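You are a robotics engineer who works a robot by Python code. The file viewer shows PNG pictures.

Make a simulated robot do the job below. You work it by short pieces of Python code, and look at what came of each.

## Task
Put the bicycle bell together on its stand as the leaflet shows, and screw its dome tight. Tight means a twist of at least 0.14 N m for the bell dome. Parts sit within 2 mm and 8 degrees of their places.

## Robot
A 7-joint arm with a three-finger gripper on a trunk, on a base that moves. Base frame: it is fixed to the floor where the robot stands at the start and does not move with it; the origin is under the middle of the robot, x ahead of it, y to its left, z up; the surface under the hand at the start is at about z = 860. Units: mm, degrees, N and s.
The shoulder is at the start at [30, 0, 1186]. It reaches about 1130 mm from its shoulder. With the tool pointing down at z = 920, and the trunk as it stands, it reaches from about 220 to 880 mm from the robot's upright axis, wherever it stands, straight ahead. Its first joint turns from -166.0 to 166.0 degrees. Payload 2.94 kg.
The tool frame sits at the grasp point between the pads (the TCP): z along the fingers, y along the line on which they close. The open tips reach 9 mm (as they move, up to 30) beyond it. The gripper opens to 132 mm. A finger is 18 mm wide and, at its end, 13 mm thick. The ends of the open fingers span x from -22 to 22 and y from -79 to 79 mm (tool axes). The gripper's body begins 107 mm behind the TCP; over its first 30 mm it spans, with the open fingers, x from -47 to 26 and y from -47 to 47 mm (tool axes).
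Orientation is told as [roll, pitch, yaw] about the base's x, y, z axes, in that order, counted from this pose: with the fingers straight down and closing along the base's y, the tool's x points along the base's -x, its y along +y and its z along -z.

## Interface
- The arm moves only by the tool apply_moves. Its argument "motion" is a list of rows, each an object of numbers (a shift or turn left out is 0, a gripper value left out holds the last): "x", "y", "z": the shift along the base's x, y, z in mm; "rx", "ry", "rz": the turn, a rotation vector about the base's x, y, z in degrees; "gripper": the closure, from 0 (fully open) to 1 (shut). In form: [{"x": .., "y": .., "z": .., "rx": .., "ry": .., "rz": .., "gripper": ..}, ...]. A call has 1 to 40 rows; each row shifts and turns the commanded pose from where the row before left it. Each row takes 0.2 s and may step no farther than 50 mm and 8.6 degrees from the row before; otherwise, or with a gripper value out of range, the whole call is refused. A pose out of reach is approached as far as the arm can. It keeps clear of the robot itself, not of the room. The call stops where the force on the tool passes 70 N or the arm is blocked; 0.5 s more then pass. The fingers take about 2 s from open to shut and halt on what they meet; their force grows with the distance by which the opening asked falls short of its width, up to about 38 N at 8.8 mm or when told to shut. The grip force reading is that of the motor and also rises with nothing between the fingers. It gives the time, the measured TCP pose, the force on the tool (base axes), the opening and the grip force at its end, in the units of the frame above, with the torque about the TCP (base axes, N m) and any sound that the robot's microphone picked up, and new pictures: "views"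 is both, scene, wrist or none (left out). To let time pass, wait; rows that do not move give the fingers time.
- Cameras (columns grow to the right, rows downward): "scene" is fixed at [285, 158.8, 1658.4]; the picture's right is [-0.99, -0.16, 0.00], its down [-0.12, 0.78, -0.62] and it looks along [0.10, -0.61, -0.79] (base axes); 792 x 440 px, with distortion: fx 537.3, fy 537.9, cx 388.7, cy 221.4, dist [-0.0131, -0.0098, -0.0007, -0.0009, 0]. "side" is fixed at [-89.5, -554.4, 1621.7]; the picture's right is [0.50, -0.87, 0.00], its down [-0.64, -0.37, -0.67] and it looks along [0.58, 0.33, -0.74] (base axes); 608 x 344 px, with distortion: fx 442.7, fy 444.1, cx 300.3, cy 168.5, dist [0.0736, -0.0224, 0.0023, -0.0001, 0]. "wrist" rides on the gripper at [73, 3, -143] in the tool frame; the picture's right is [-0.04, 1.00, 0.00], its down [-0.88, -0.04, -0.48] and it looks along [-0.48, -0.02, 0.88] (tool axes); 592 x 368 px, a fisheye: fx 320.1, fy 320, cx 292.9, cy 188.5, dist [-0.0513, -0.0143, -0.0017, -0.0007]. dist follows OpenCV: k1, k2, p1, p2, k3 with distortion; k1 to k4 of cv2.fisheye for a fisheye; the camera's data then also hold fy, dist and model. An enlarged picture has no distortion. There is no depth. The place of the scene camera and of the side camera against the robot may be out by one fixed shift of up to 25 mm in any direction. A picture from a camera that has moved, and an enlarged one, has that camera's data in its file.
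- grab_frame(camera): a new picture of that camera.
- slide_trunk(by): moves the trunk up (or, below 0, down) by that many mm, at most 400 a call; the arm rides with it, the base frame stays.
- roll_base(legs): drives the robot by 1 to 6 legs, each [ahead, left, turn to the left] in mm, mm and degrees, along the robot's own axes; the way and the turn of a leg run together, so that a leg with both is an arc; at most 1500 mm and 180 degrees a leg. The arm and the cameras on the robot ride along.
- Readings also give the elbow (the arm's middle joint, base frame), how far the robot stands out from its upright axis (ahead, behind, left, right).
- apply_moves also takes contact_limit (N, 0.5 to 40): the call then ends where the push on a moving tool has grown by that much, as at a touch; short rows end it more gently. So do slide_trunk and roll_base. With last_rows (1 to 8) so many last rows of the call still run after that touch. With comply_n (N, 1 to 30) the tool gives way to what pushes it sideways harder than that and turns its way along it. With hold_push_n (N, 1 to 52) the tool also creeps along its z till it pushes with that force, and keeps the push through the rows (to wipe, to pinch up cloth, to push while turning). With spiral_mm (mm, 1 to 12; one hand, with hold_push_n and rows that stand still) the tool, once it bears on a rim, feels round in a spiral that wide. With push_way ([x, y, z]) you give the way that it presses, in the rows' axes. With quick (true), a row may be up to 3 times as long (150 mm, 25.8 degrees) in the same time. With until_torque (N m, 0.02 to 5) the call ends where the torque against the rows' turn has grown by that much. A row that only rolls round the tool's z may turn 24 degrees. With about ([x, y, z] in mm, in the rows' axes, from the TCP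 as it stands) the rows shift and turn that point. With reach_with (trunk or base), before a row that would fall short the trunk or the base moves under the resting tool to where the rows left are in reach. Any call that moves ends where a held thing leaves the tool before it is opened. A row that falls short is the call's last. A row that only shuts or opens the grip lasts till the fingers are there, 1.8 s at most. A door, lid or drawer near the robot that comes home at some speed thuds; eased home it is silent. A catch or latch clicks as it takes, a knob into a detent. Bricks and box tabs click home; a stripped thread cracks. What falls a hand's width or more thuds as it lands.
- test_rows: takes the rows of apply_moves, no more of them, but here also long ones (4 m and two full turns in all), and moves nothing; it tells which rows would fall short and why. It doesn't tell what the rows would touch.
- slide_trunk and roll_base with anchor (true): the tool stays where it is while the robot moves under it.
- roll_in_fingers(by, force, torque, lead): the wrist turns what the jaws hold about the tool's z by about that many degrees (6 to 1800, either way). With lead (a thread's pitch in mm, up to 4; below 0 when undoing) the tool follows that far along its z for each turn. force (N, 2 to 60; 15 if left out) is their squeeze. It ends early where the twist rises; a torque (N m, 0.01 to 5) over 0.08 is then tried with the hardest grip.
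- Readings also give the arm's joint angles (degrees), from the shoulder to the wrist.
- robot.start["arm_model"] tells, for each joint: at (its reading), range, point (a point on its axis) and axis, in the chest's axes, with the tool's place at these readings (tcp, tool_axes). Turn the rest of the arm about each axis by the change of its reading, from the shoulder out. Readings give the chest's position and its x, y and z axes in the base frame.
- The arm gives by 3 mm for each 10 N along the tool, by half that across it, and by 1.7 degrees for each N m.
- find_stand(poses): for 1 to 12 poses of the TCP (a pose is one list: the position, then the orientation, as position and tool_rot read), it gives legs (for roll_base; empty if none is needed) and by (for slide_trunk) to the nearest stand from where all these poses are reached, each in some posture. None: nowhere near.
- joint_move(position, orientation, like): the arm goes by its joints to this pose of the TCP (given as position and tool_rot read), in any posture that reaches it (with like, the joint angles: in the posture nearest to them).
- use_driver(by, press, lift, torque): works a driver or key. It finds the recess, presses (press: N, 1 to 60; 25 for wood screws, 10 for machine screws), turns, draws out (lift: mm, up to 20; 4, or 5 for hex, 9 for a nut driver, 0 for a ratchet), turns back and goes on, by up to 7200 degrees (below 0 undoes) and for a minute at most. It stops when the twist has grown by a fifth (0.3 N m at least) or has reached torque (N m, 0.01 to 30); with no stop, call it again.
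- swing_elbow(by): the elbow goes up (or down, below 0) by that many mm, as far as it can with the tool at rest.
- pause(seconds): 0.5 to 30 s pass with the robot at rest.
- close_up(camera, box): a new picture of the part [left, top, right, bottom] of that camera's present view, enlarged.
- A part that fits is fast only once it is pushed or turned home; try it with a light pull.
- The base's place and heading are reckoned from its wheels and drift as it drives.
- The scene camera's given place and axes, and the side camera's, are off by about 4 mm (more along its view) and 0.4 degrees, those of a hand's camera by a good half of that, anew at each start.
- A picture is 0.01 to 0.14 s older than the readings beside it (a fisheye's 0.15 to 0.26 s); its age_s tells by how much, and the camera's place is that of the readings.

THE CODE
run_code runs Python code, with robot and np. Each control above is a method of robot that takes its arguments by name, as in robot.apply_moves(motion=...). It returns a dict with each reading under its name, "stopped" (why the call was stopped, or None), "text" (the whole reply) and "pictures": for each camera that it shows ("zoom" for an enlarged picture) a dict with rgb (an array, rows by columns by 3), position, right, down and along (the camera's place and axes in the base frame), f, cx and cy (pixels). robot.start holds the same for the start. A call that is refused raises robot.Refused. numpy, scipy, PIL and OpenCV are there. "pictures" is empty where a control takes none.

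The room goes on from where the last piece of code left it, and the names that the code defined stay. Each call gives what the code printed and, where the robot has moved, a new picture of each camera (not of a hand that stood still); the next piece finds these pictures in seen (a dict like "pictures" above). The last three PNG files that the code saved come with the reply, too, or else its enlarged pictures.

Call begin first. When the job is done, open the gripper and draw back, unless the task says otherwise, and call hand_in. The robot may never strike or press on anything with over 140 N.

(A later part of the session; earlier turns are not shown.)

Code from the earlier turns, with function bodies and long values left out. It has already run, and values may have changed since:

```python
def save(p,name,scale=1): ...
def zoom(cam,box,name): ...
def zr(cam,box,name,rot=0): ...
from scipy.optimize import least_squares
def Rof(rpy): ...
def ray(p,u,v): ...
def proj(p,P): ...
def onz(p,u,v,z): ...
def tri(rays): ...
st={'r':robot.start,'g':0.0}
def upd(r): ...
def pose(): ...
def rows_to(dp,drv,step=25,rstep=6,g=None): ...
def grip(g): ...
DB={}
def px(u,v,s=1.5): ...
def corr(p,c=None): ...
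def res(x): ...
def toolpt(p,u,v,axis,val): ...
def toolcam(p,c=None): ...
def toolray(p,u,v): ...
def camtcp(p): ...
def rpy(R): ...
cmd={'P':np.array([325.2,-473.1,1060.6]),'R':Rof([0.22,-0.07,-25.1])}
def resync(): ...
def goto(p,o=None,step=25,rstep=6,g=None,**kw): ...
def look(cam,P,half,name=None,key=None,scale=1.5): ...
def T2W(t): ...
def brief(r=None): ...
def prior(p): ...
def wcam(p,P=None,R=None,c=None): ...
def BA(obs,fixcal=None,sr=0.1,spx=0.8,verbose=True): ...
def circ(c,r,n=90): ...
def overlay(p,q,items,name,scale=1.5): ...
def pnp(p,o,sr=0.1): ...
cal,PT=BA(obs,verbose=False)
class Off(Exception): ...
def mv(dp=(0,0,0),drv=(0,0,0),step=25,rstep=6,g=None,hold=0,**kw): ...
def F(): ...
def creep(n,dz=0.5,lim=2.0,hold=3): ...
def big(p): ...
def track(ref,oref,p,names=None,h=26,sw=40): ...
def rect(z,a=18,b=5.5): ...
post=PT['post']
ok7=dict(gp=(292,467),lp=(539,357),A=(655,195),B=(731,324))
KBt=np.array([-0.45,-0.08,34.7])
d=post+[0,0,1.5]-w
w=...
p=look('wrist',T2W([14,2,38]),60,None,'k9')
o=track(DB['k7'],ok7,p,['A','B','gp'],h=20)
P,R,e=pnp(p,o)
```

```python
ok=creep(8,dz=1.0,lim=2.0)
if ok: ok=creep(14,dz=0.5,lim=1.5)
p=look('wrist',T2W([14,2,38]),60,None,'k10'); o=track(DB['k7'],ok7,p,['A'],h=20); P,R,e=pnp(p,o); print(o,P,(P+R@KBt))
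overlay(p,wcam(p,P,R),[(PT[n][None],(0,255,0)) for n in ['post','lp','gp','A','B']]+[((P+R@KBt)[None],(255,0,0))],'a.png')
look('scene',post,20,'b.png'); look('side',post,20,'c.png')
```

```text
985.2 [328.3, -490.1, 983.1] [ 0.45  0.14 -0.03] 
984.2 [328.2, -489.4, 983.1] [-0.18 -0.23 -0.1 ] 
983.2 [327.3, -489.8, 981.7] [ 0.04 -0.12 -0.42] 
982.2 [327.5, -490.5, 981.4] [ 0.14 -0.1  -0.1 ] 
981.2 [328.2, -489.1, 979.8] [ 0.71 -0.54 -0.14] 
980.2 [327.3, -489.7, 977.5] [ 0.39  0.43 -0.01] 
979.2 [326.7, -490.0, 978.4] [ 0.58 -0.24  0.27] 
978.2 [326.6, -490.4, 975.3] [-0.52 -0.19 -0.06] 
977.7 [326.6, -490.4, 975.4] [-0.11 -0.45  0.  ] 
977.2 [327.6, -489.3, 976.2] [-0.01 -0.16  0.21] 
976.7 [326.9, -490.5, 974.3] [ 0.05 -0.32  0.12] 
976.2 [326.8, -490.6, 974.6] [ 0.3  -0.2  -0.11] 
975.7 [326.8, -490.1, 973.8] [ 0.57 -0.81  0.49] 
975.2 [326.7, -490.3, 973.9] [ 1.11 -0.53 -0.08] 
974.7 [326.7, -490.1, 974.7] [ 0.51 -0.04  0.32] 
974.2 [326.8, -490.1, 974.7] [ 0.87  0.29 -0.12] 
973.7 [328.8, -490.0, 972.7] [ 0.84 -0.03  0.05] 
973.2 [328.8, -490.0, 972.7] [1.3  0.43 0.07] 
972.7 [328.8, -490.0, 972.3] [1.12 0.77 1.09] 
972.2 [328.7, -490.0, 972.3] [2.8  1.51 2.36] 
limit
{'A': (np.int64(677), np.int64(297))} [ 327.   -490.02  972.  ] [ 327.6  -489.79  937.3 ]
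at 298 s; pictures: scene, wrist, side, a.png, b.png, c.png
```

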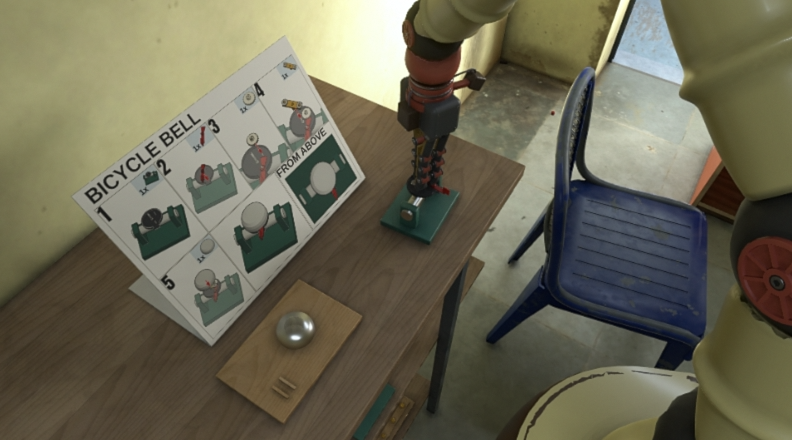

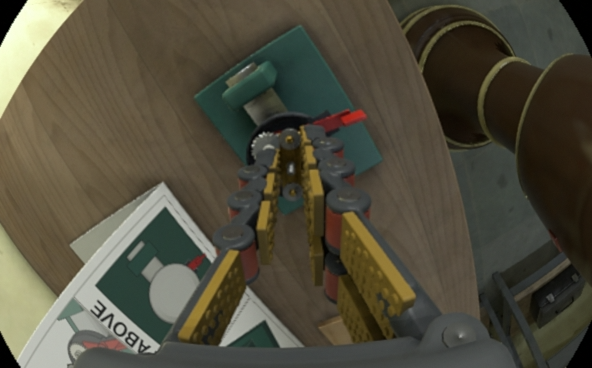

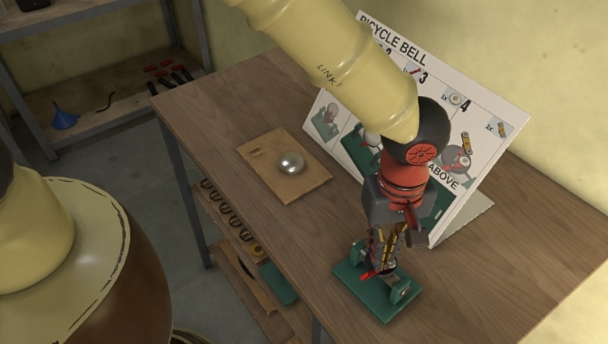

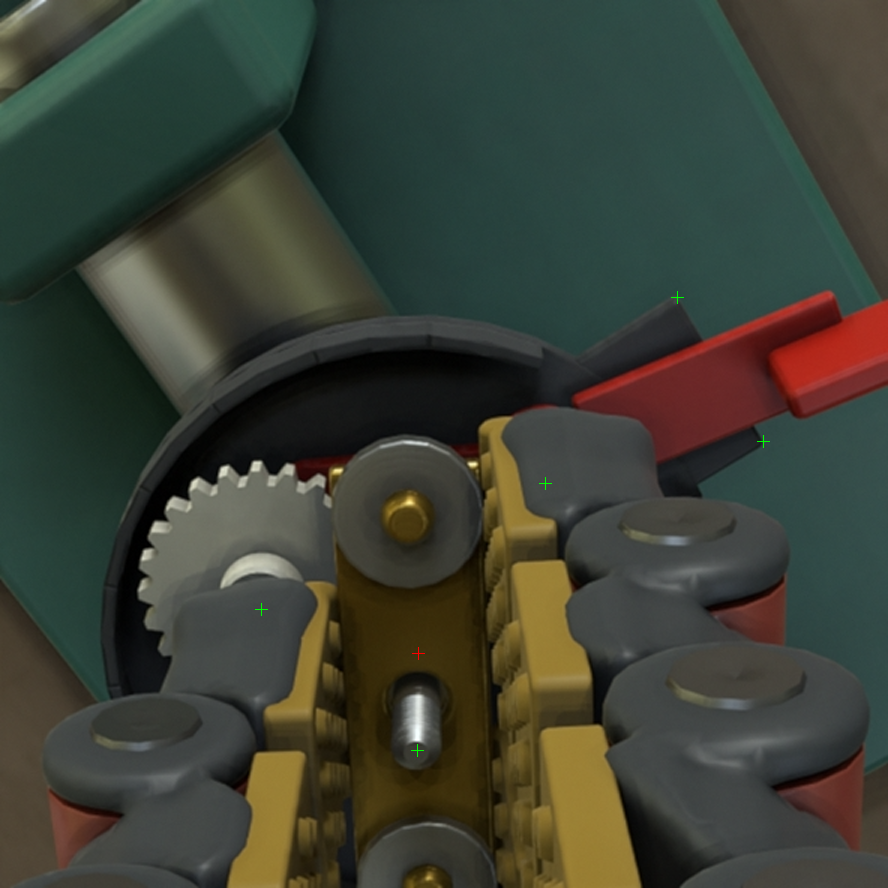

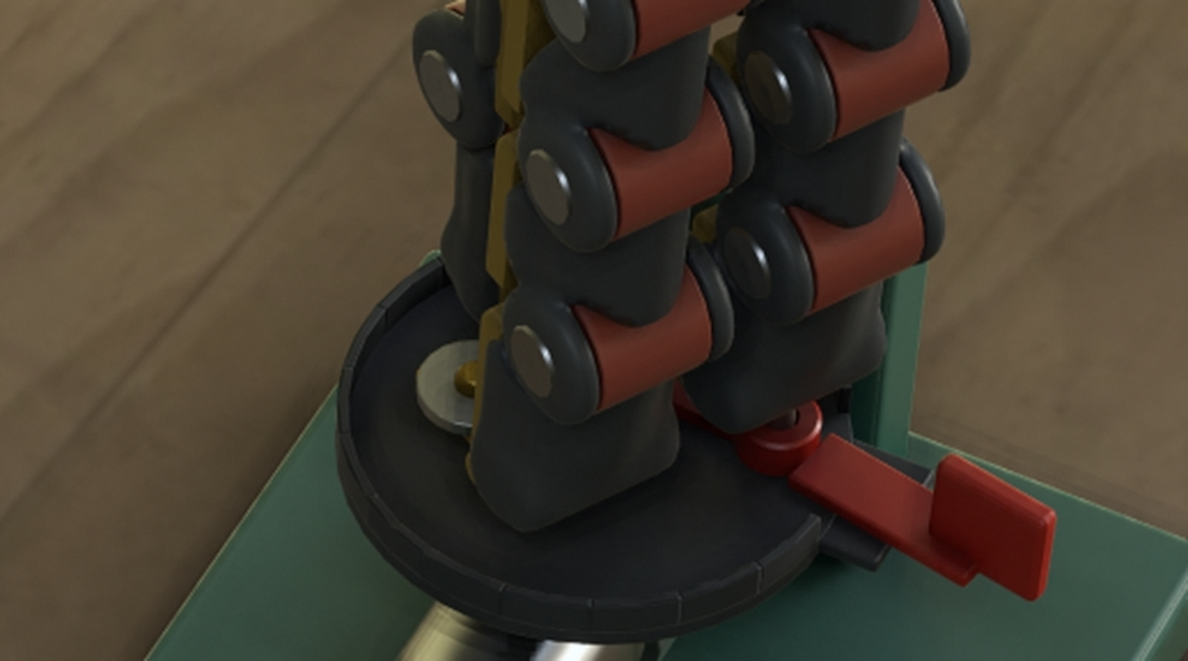

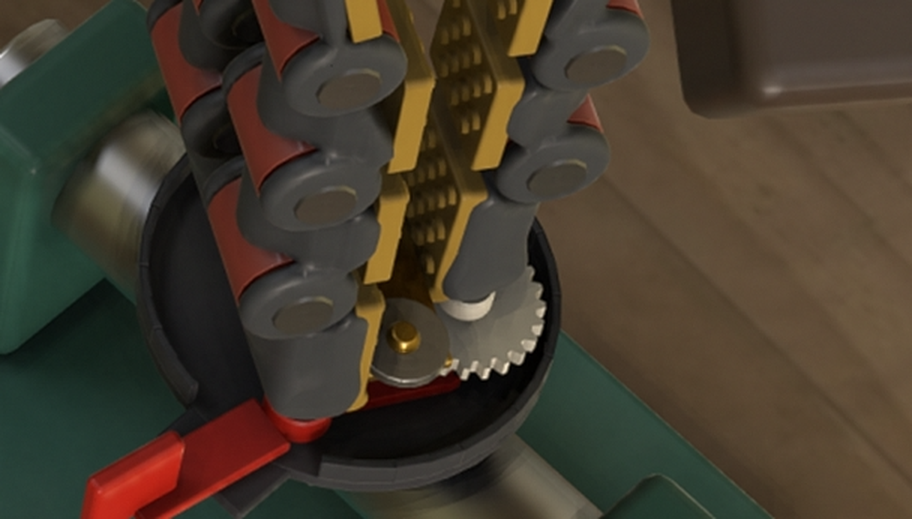

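```python
mv((0,0,1.8),hold=3); brief(); grip(0.86); mv(hold=2); brief(); print(st['r']['text'][-200:])
mv((0,0,14),step=3); mv((0,0,25),step=10); mv(hold=2); brief()
p=look('wrist',[322,-490,942],55,'a.png','k11')
look('scene',post,20,'b.png'); look('side',post,20,'c.png')
```

```text
t 298.4 cmd [ 328.61 -488.52  974.03] [ 0.  -0.1 40. ] pos [328.8, -490.1, 972.3] [-0.1, -0.2, 39.9] F [1.7, 0.9, -0.5] T [0.01, -0.03, 0.01] w 11.9 ff 18.2 stop None 
t 300.1 cmd [ 328.61 -488.52  974.03] [ 0.  -0.1 40. ] pos [328.6, -490.3, 973.0] [0.0, -0.1, 39.7] F [-0.8, 0.6, 1.3] T [-0.02, -0.02, 0.0] w 18.4 ff 0.1 stop None 
88.0]
robot x, y, heading: [-1.2, -1.0, -0.1]
stands out: [389.0, 270.0, 270.0, 557.0]
chest position: [2.3, -2.7, 1187.5]
chest axes: [[1.0, 0.0, -0.0026], [0.0, 1.0, 0.0028], [0.0026, -0.0028, 1.0]]
t 303.1 cmd [ 328.61 -488.52 1013.03] [ 0.  -0.1 40. ] pos [328.4, -489.6, 1010.6] [0.0, -0.2, 39.7] F [0.0, -0.3, 0.4] T [0.03, 0.05, 0.0] w 18.9 ff 0.1 stop None
at 303 s; pictures: scene, wrist, side, a.png, b.png, c.png
```

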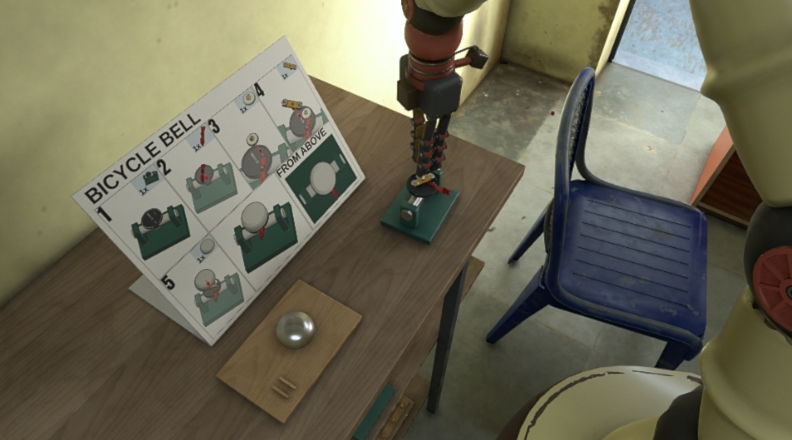

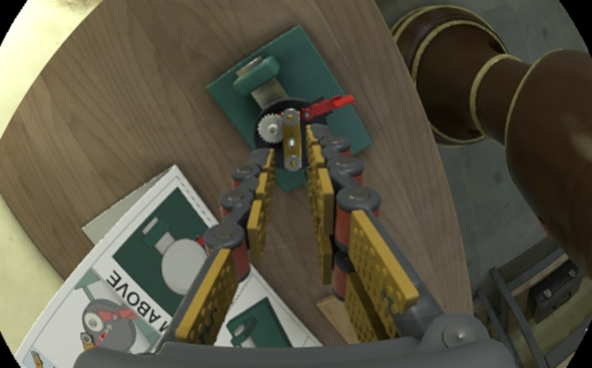

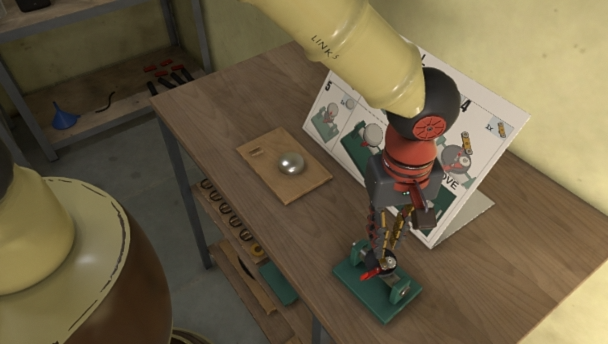

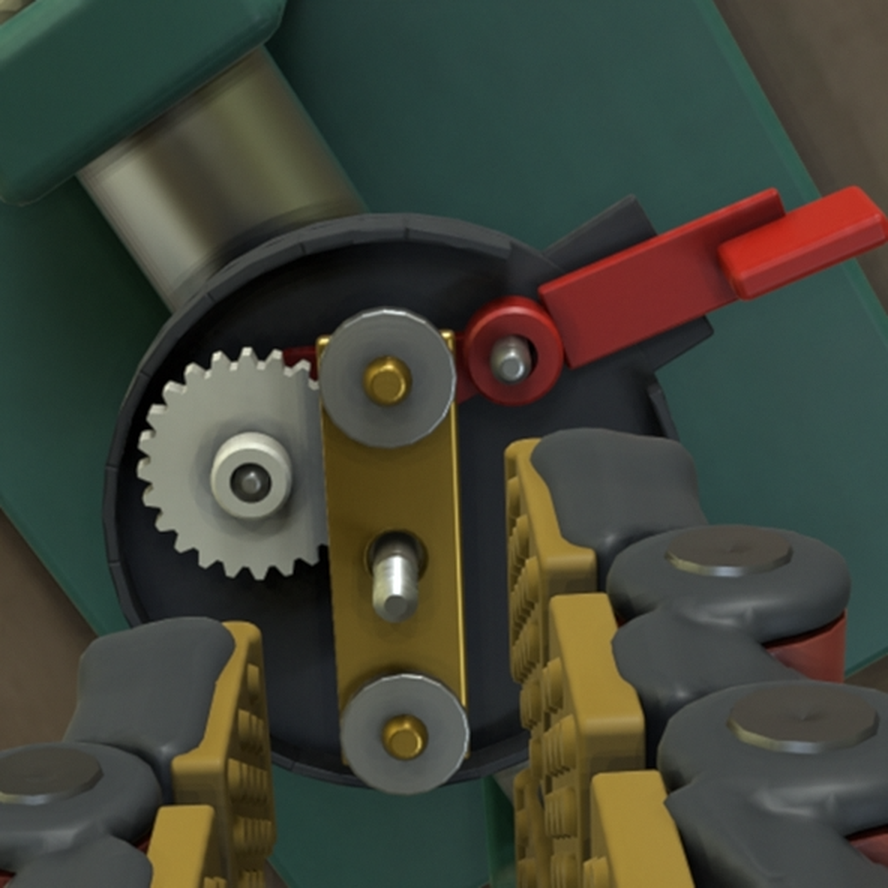

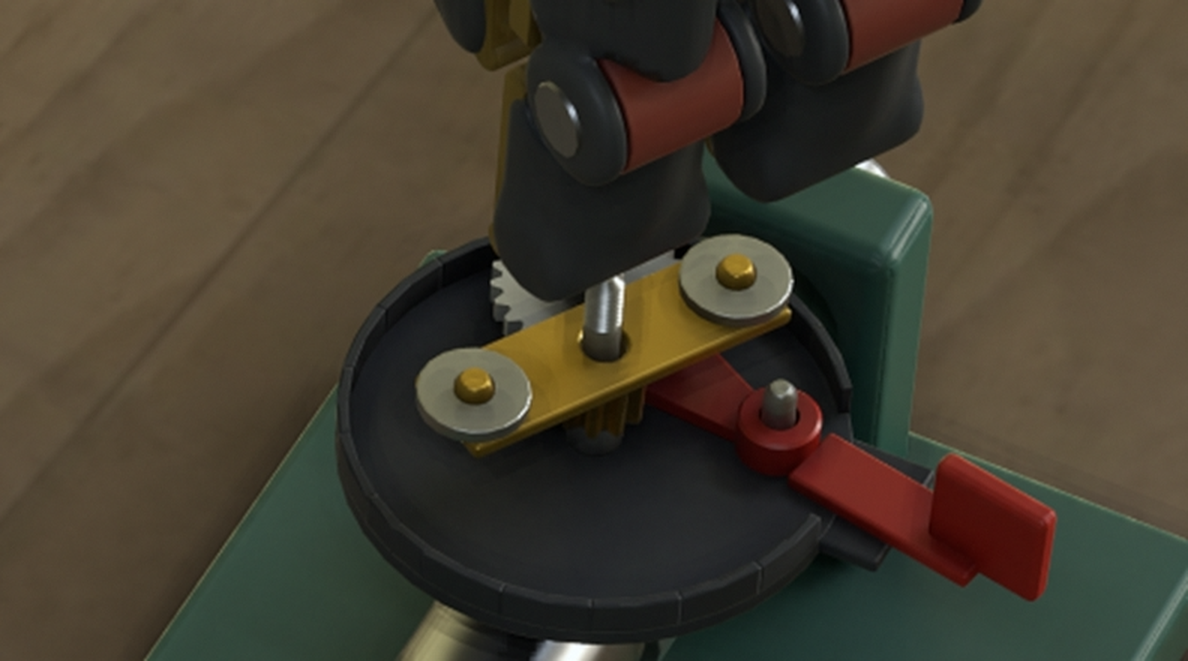

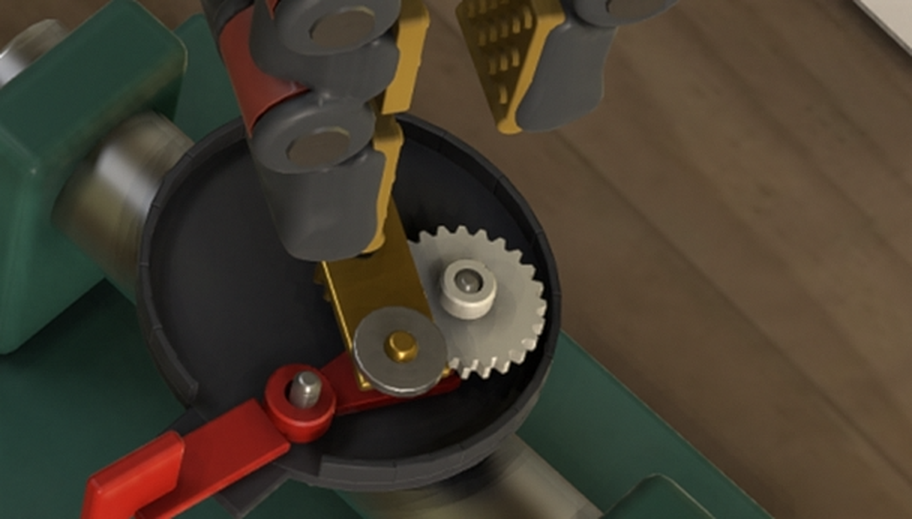

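```python
o=dict(gp=(251,483),lp=(510,366),A=(633,195),B=(712,333),post=(395,605))
P,R,e=pnp(DB['k11'],o); print(P,e); q=wcam(DB['k11'],P,R)
for z in [948.5,949.3,950,951]:
    a=onz(q,*px(387,385),z); b=onz(q,*px(404,741),z); print(z,(a+b)/2-post,np.linalg.norm(a-b),np.degrees(np.arctan2(*(b-a)[[1,0]])))
mv((0,0,25),step=15)
D0=np.array([491.5,-213,880.])
goto([470,-240,1035],[0,-0.1,-25],g=0.0,step=30)
goto([530,-231,950],step=15); mv(hold=2); brief(); look('wrist',D0,60,'a.png','d0')
goto([425,-182,930],step=15); mv(hold=2); brief(); look('wrist',D0,60,'b.png','d1')
goto([470,-270,935],[0,-0.1,65],rstep=8); mv(hold=2); brief(); look('wrist',D0,60,'c.png','d2')
```

```text
[ 327.84 -489.89 1011.13] [-0.26  0.14  0.72  0.08 -0.85  0.73  0.28 -0.6   0.03 -0.63]
948.5 [-0.24 -0.1  -8.  ] 33.58746386194792 39.77082099442268
949.3 [-0.47 -0.28 -7.2 ] 33.45654401108926 39.770820994422586
950 [-0.67 -0.43 -6.5 ] 33.341989141587874 39.77082099442262
951 [-0.96 -0.65 -5.5 ] 33.17833932801454 39.77082099442263
t 309.1 cmd [ 530. -231.  950.] [  0.   -0.1 -25. ] pos [529.2, -232.1, 948.0] [0.0, 0.0, -24.8] F [-0.5, 0.2, -0.3] T [-0.02, -0.02, -0.01] w 131.8 ff 0.1 stop None 
t 311.9 cmd [ 425. -182.  930.] [  0.   -0.1 -25. ] pos [424.6, -183.3, 927.9] [-0.1, 0.1, -24.9] F [-0.4, 0.4, 0.1] T [-0.01, -0.01, -0.03] w 131.8 ff 0.2 stop None 
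t 315.4 cmd [ 470. -270.  935.] [ 0.  -0.1 65. ] pos [469.3, -271.4, 933.5] [0.1, 0.2, 65.0] F [-0.3, -0.7, -0.6] T [0.0, -0.02, 0.02] w 131.8 ff 0.1 stop None
at 315 s; pictures: scene, wrist, side, a.png, b.png, c.png
```

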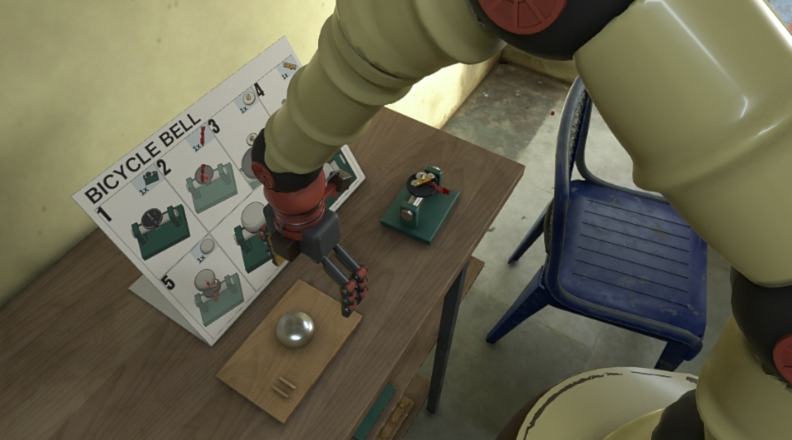

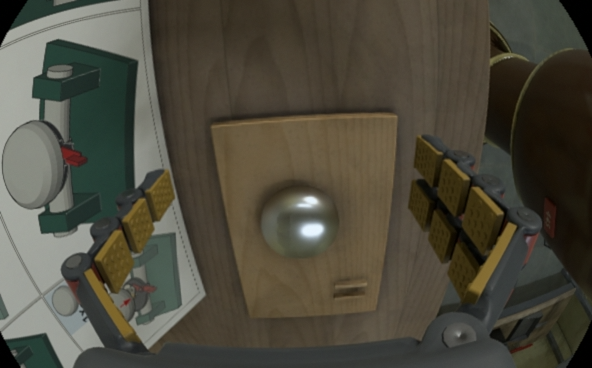

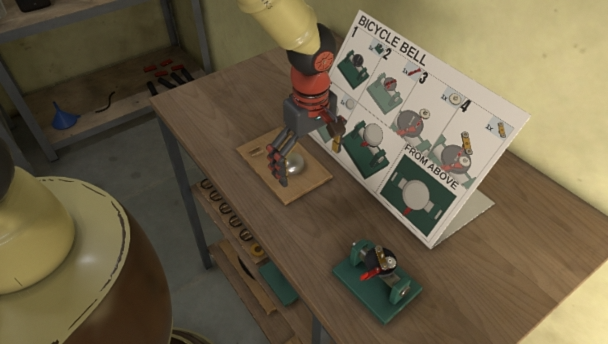

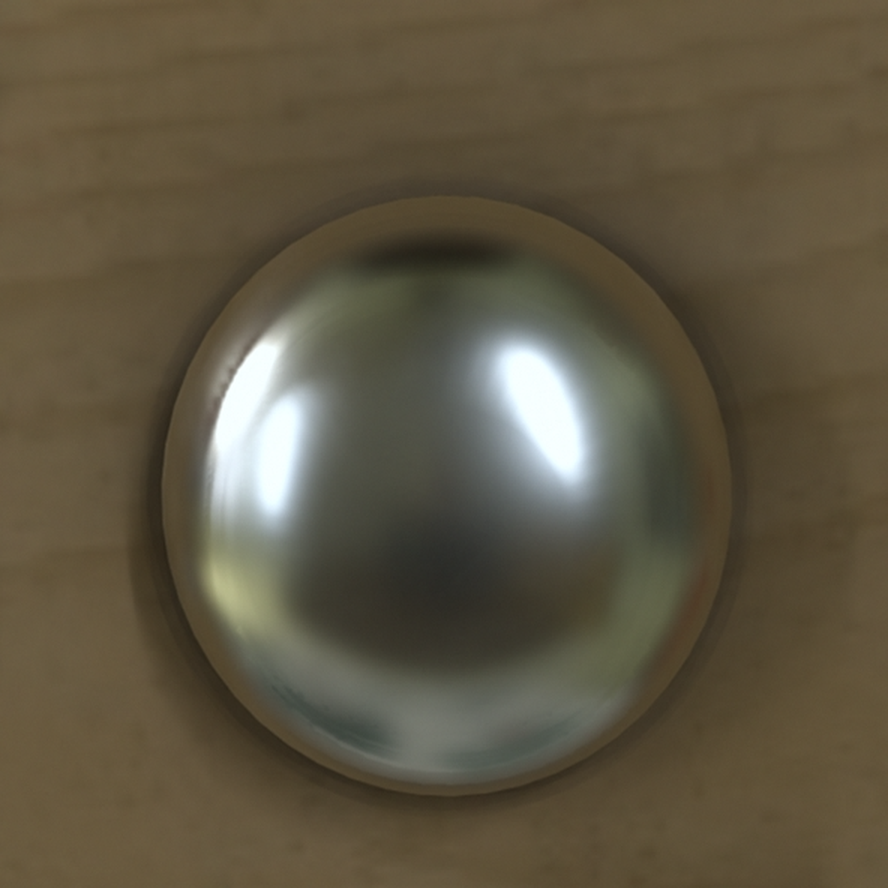

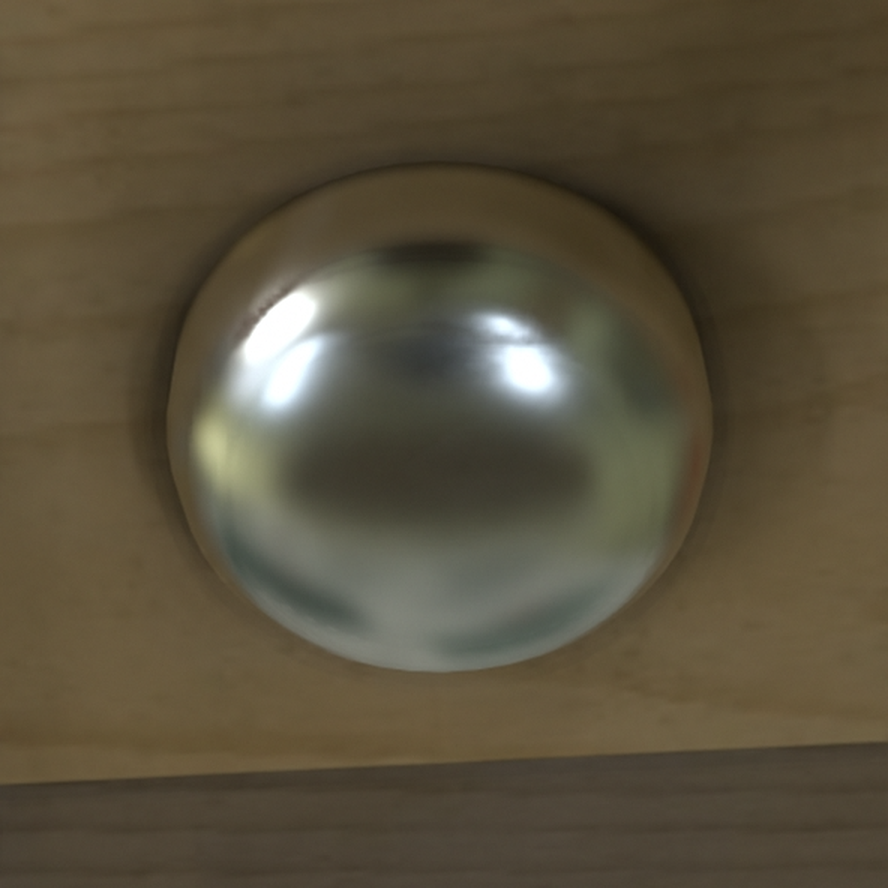

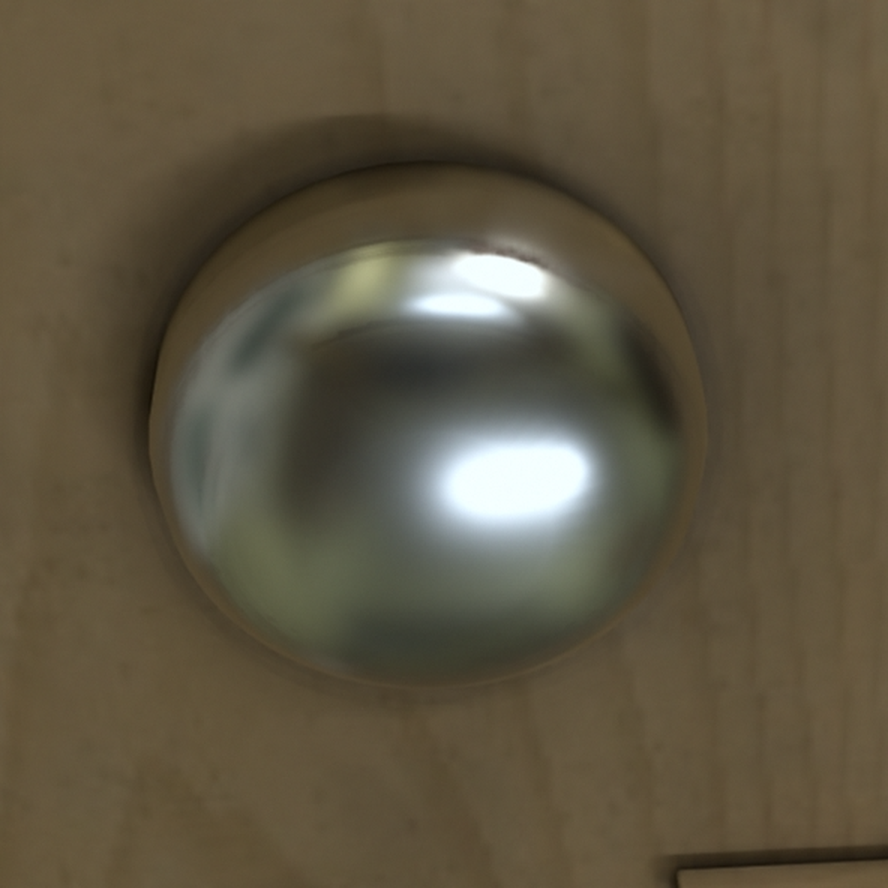

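```python
def dome_pts(c,Rr,h1,h2,r2):
    prof=[(Rr,0),(Rr,h1)]+[(r2+(Rr-r2)*np.cos(a),h1+h2*np.sin(a)) for a in np.linspace(0.1,np.pi/2,10)]
    return np.concatenate([circ([c[0],c[1],c[2]+z],r,180) for r,z in prof])
ext={'d0':(163,732,196,796),'d1':(168,712,163,671),'d2':(151,707,162,687)}
def res(x):
    pts=dome_pts([x[0],x[1],868],*x[2:6]); out=[]
    for k in ext:
        uv=(proj(wcam(DB[k]),pts)+0.5)*1.5-0.5
        out+=list(np.array([uv[:,0].min(),uv[:,0].max(),uv[:,1].min(),uv[:,1].max()])-ext[k])
    return np.array(out+[(x[3]-8)/2,(x[5]-15)/2])
s=least_squares(res,[491.5,-213,29,8,12,15]); print(s.x,s.fun)
DM=s.x
for k,nm in zip(ext,'abc'):
    c=[DM[0],DM[1],868]
    overlay(DB[k],wcam(DB[k]),[(circ(c,DM[2]),(255,0,0)),(circ([c[0],c[1],868+DM[3]],DM[2]),(0,255,0)),(circ([c[0],c[1],868+DM[3]+DM[4]],DM[5]),(0,255,255))],nm+'.png')
```

```text
[ 492.44 -212.12   28.91   13.99    7.24   15.37] [ 2.19 -1.24  5.74  2.77  2.73  1.58 -8.02 -0.09  2.98 -0.39 -5.98 -0.08  2.99  0.18]
at 315 s; pictures: a.png, b.png, c.png
```

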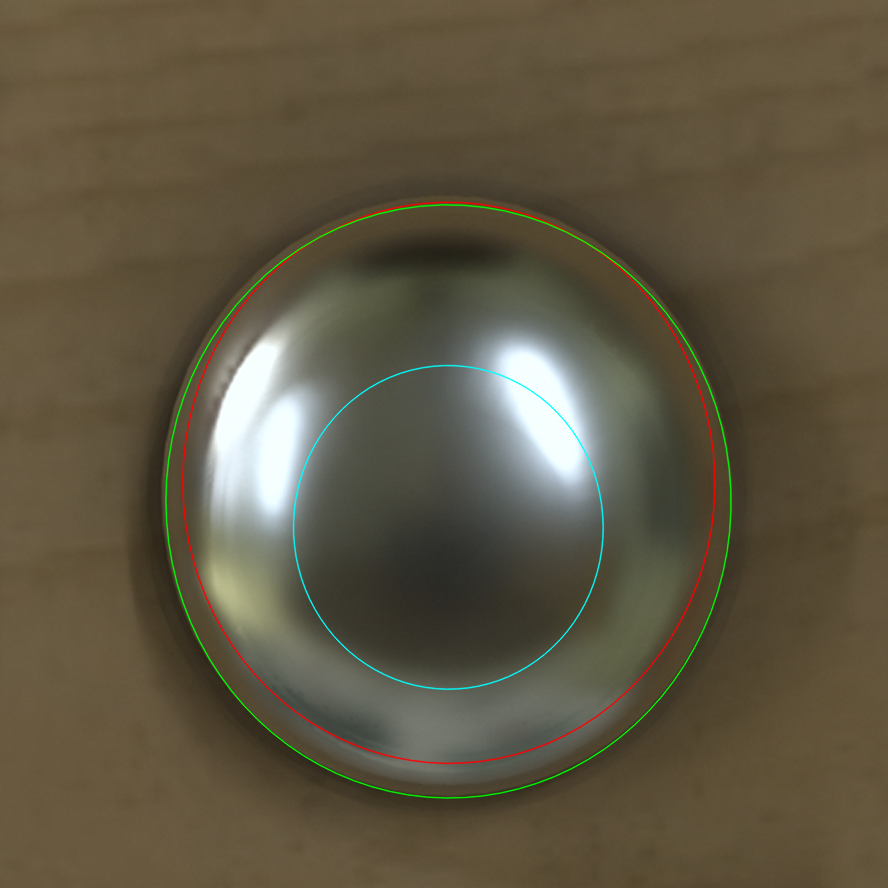

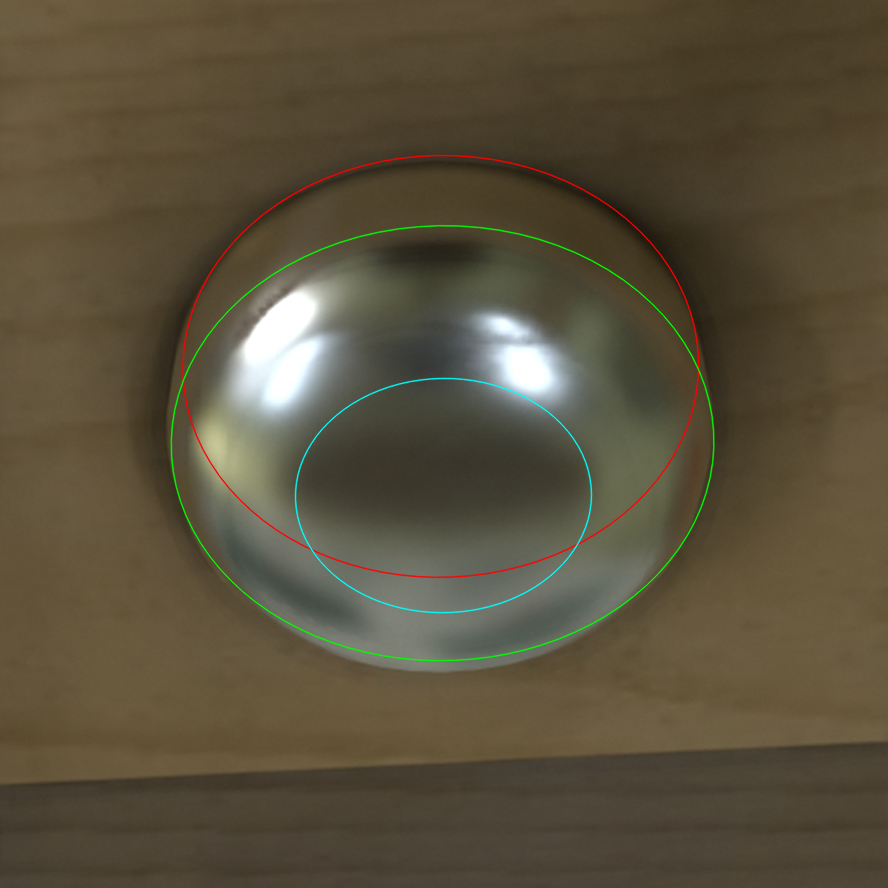

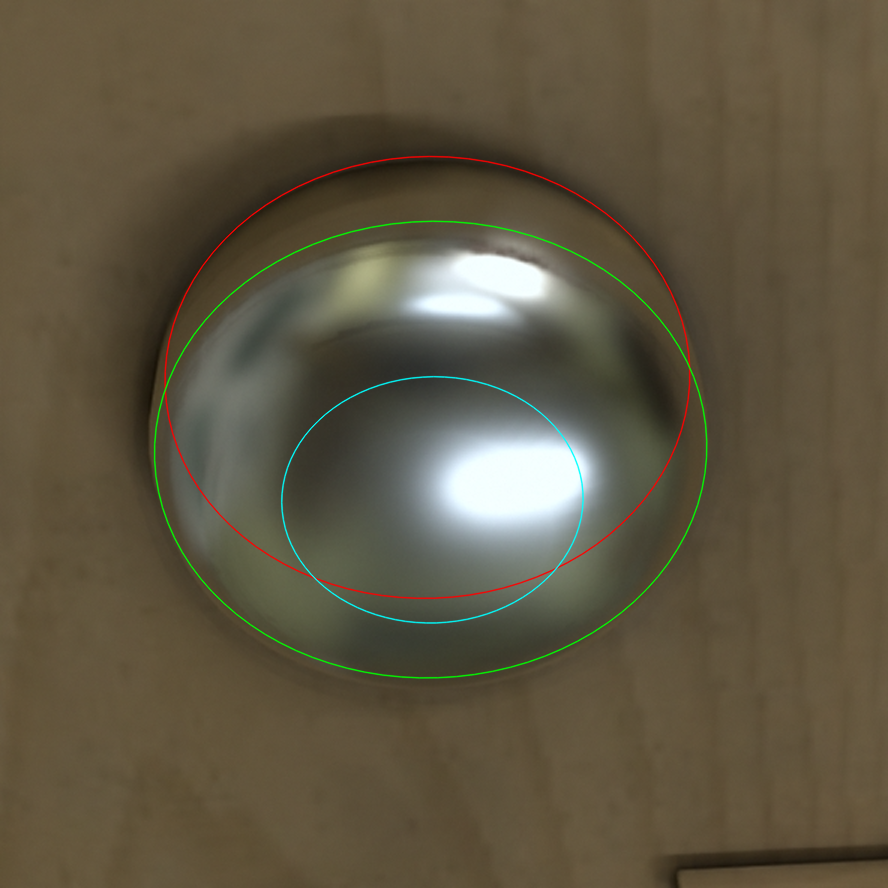

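```python
def res(x):
    pts=dome_pts([x[0],x[1],x[6]],*x[2:6]); out=[]
    for k in ext:
        uv=(proj(wcam(DB[k]),pts)+0.5)*1.5-0.5
        out+=list(np.array([uv[:,0].min(),uv[:,0].max(),uv[:,1].min(),uv[:,1].max()])-ext[k])
    return np.array(out+[(x[3]-8)/3,(x[5]-15)/3])
s=least_squares(res,[491.5,-213,29,8,12,15,868]); print(s.x,s.fun); DM=s.x
print('upright',tri([ray(wcam(DB['s1']),*px(764,229)),ray(wcam(DB['s3']),*px(652,630)),ray(wcam(DB['s4']),*px(363,642)),ray(wcam(DB['s6']),*px(680,257)),ray(wcam(DB['s0']),*px(754,282))]))
goto([470,-240,945],[0,-0.1,-25],rstep=8); grip(0.45)
goto([DM[0]+0.5,DM[1]+1,930],step=10); mv(hold=2); brief()
p=look('wrist',T2W([0,0,52]),70,None,'d3')
c=[DM[0],DM[1],DM[6]]
overlay(p,wcam(p),[(circ(c,DM[2]),(255,0,0)),(circ([c[0],c[1],DM[6]+DM[3]],DM[2]),(0,255,0))],'a.png'); print(prior(p)[0])
```

```text
[ 492.4  -212.21   29.49    6.81   13.88   16.57  870.64] [ 0.56 -1.25 -0.15  0.27 -0.17  1.67  0.01  0.9   0.54  0.2  -0.03 -0.98 -0.4   0.52]
upright (array([ 328.76, -444.18,  924.57]), array([0.47, 1.01, 0.56, 0.04, 0.43]))
t 321.7 cmd [ 492.9  -211.21  930.  ] [  0.   -0.1 -25. ] pos [494.0, -212.3, 927.9] [0.1, 0.3, -25.0] F [-0.2, 1.3, -0.7] T [0.01, 0.03, -0.03] w 72.0 ff 0.1 stop None 
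[ 493.06 -211.58  928.87]
at 322 s; pictures: scene, wrist, side, a.png
```

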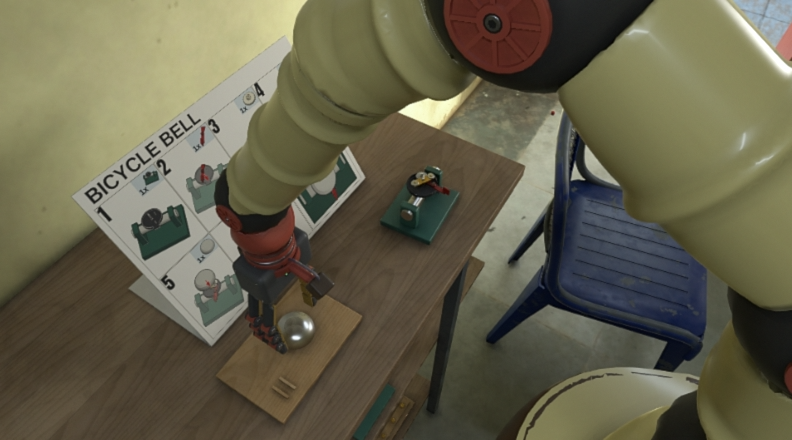

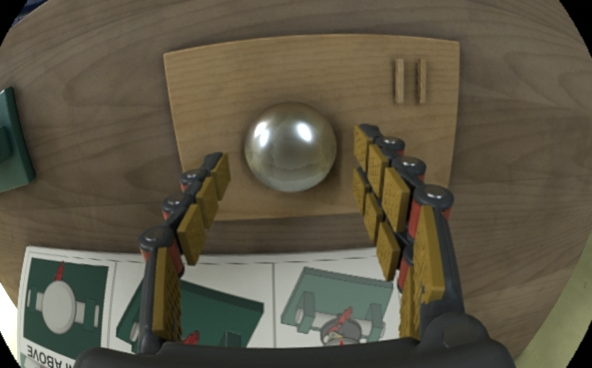

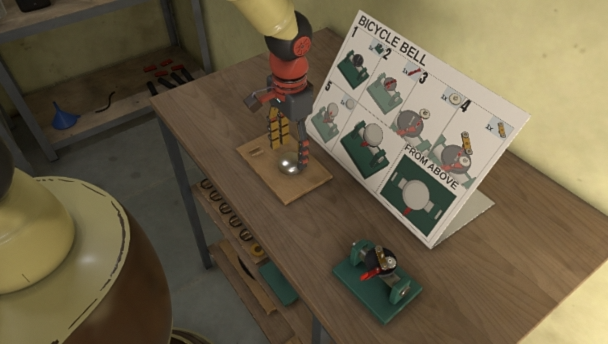

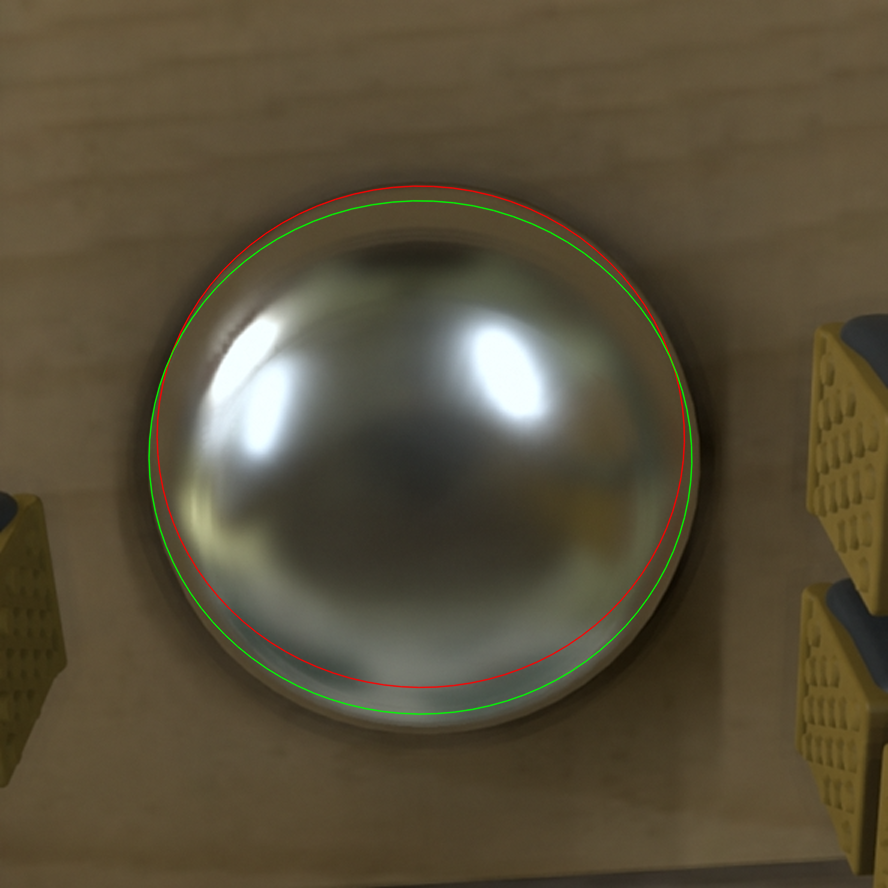

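```python
cmd['P']=cmd['P']-np.array([0.0,0.9,1.8])
def domefit(p,e,zb,R=None):
    # dome centre in the tool frame from outline extents (left,right,top,bottom); None = hidden
    q=toolcam(p)
    def res(x):
        pts=dome_pts([0,0,0],*DM[2:6]); pts=np.stack([x[0]+pts[:,0],x[1]+pts[:,1],x[2]-pts[:,2]],1)
        uv=(proj(q,pts)+0.5)*1.5-0.5; m=[uv[:,0].min(),uv[:,0].max(),uv[:,1].min(),uv[:,1].max()]
        return [a-b for a,b in zip(m,e) if b is not None]+[(x[2]-zb)/0.5]
    s=least_squares(res,[0,0,zb]); return s.x,s.fun
t,e=domefit(DB['d3'],(148,700,185,731),928.2-870.2); print(t,e)
dw=cmd['R']@np.array([t[0],t[1],0]); print(dw)
mv((dw[0],dw[1],0)); goto([cmd['P'][0],cmd['P'][1],902.3],step=4); mv(hold=2); brief()
p=look('wrist',T2W([0,0,26]),70,'a.png','d4'); print(prior(p)[0])
look('side',[DM[0],DM[1],880],28,'b.png')
```

```text
[ 0.39 -0.47 56.83] [ 1.71 -1.71 -0.19 -0.04 -2.33]
[-0.55 -0.26 -0.  ]
t 324.6 cmd [ 492.35 -212.38  902.3 ] [  0.   -0.1 -25. ] pos [490.8, -211.6, 901.2] [0.1, 0.3, -25.1] F [-0.2, 0.2, -0.3] T [0.0, 0.0, 0.0] w 72.0 ff 0.1 stop None 
[ 491.45 -211.93  901.68]
at 325 s; pictures: scene, wrist, side, a.png, b.png
```

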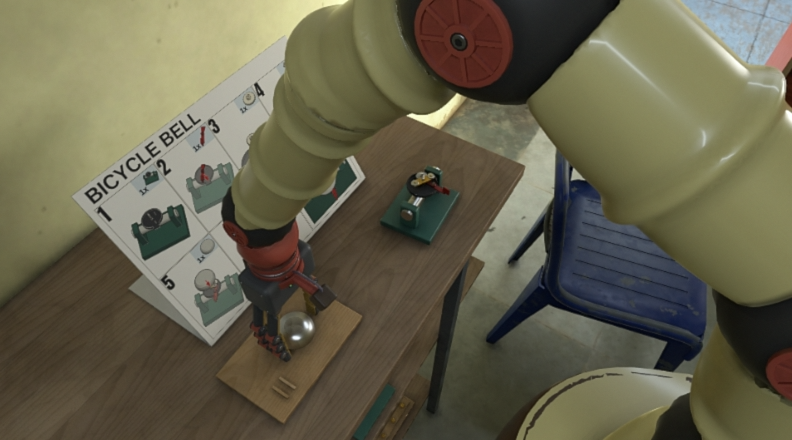

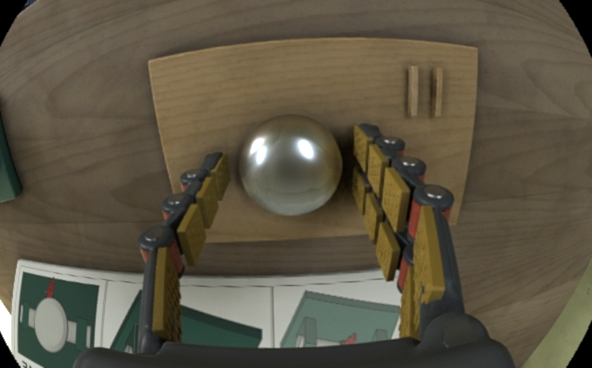

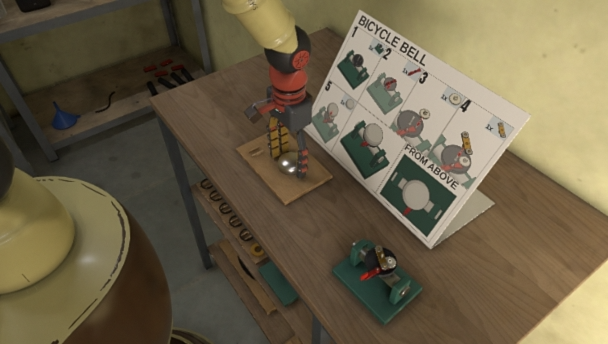

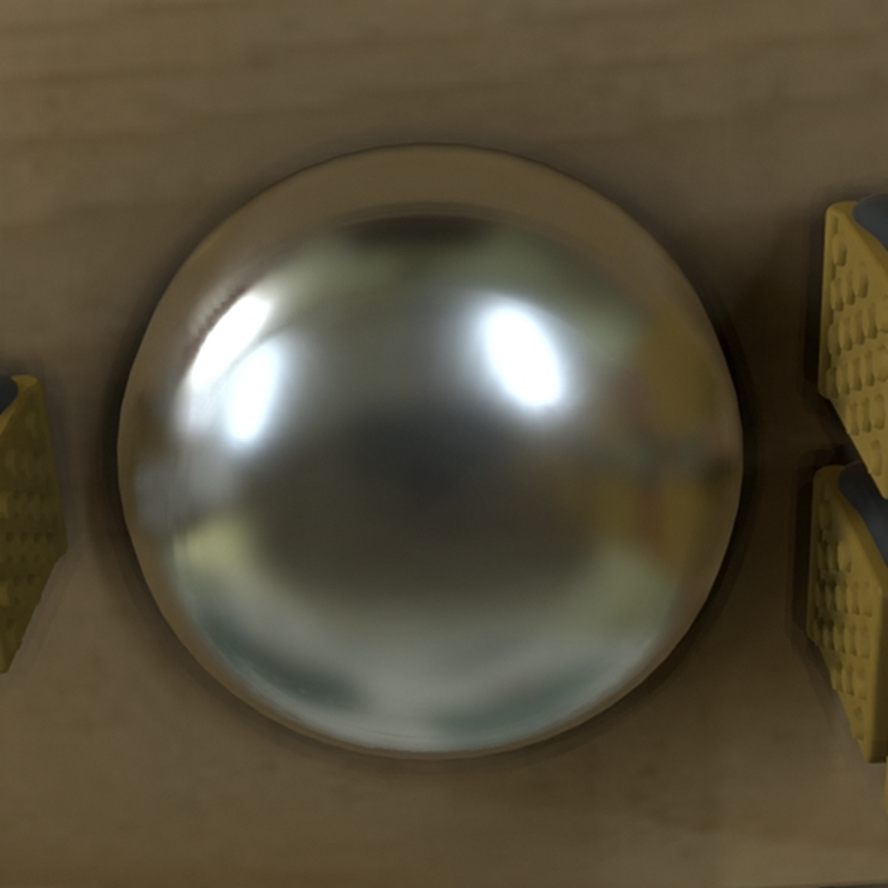

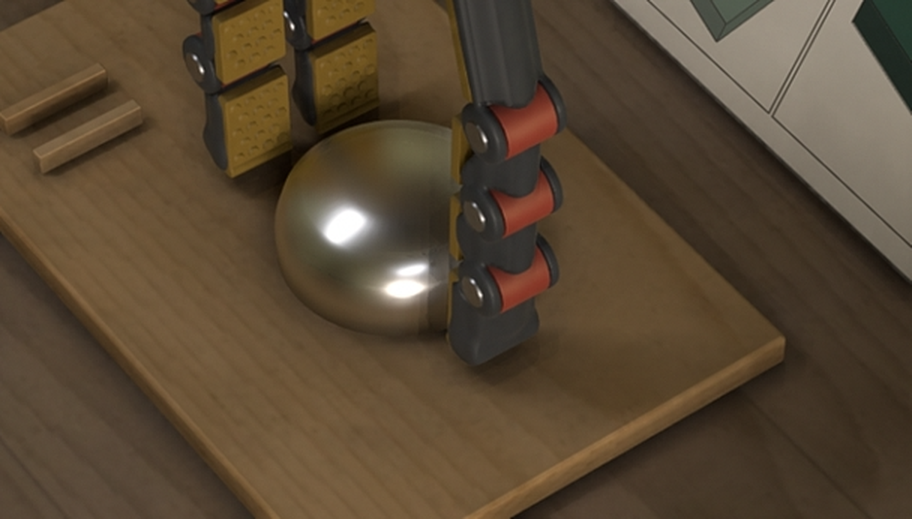

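```python
t,e=domefit(DB['d4'],(118,743,143,758),901.5-870.6); print(t,e)
dw=cmd['R']@np.array([t[0],t[1],0]); print(dw)
if np.linalg.norm(dw)>0.4: mv((0.8*dw[0],0.8*dw[1],0),hold=2)
grip(0.59); mv(hold=3); brief()
p=look('wrist',T2W([0,0,26]),70,'a.png','d5'); print(prior(p)[0])
```

```text
[-1.11 -0.44 30.81] [-0.39  0.39  0.47 -0.53 -0.18]
[ 0.82 -0.87  0.  ]
t 327.3 cmd [ 493.01 -213.07  902.3 ] [  0.   -0.1 -25. ] pos [493.6, -214.0, 901.5] [-0.3, 0.1, -25.1] F [-0.6, 0.2, 0.1] T [0.01, 0.0, -0.03] w 58.7 ff 14.7 stop None 
[ 492.79 -212.99  901.61]
at 327 s; pictures: scene, wrist, side, a.png
```

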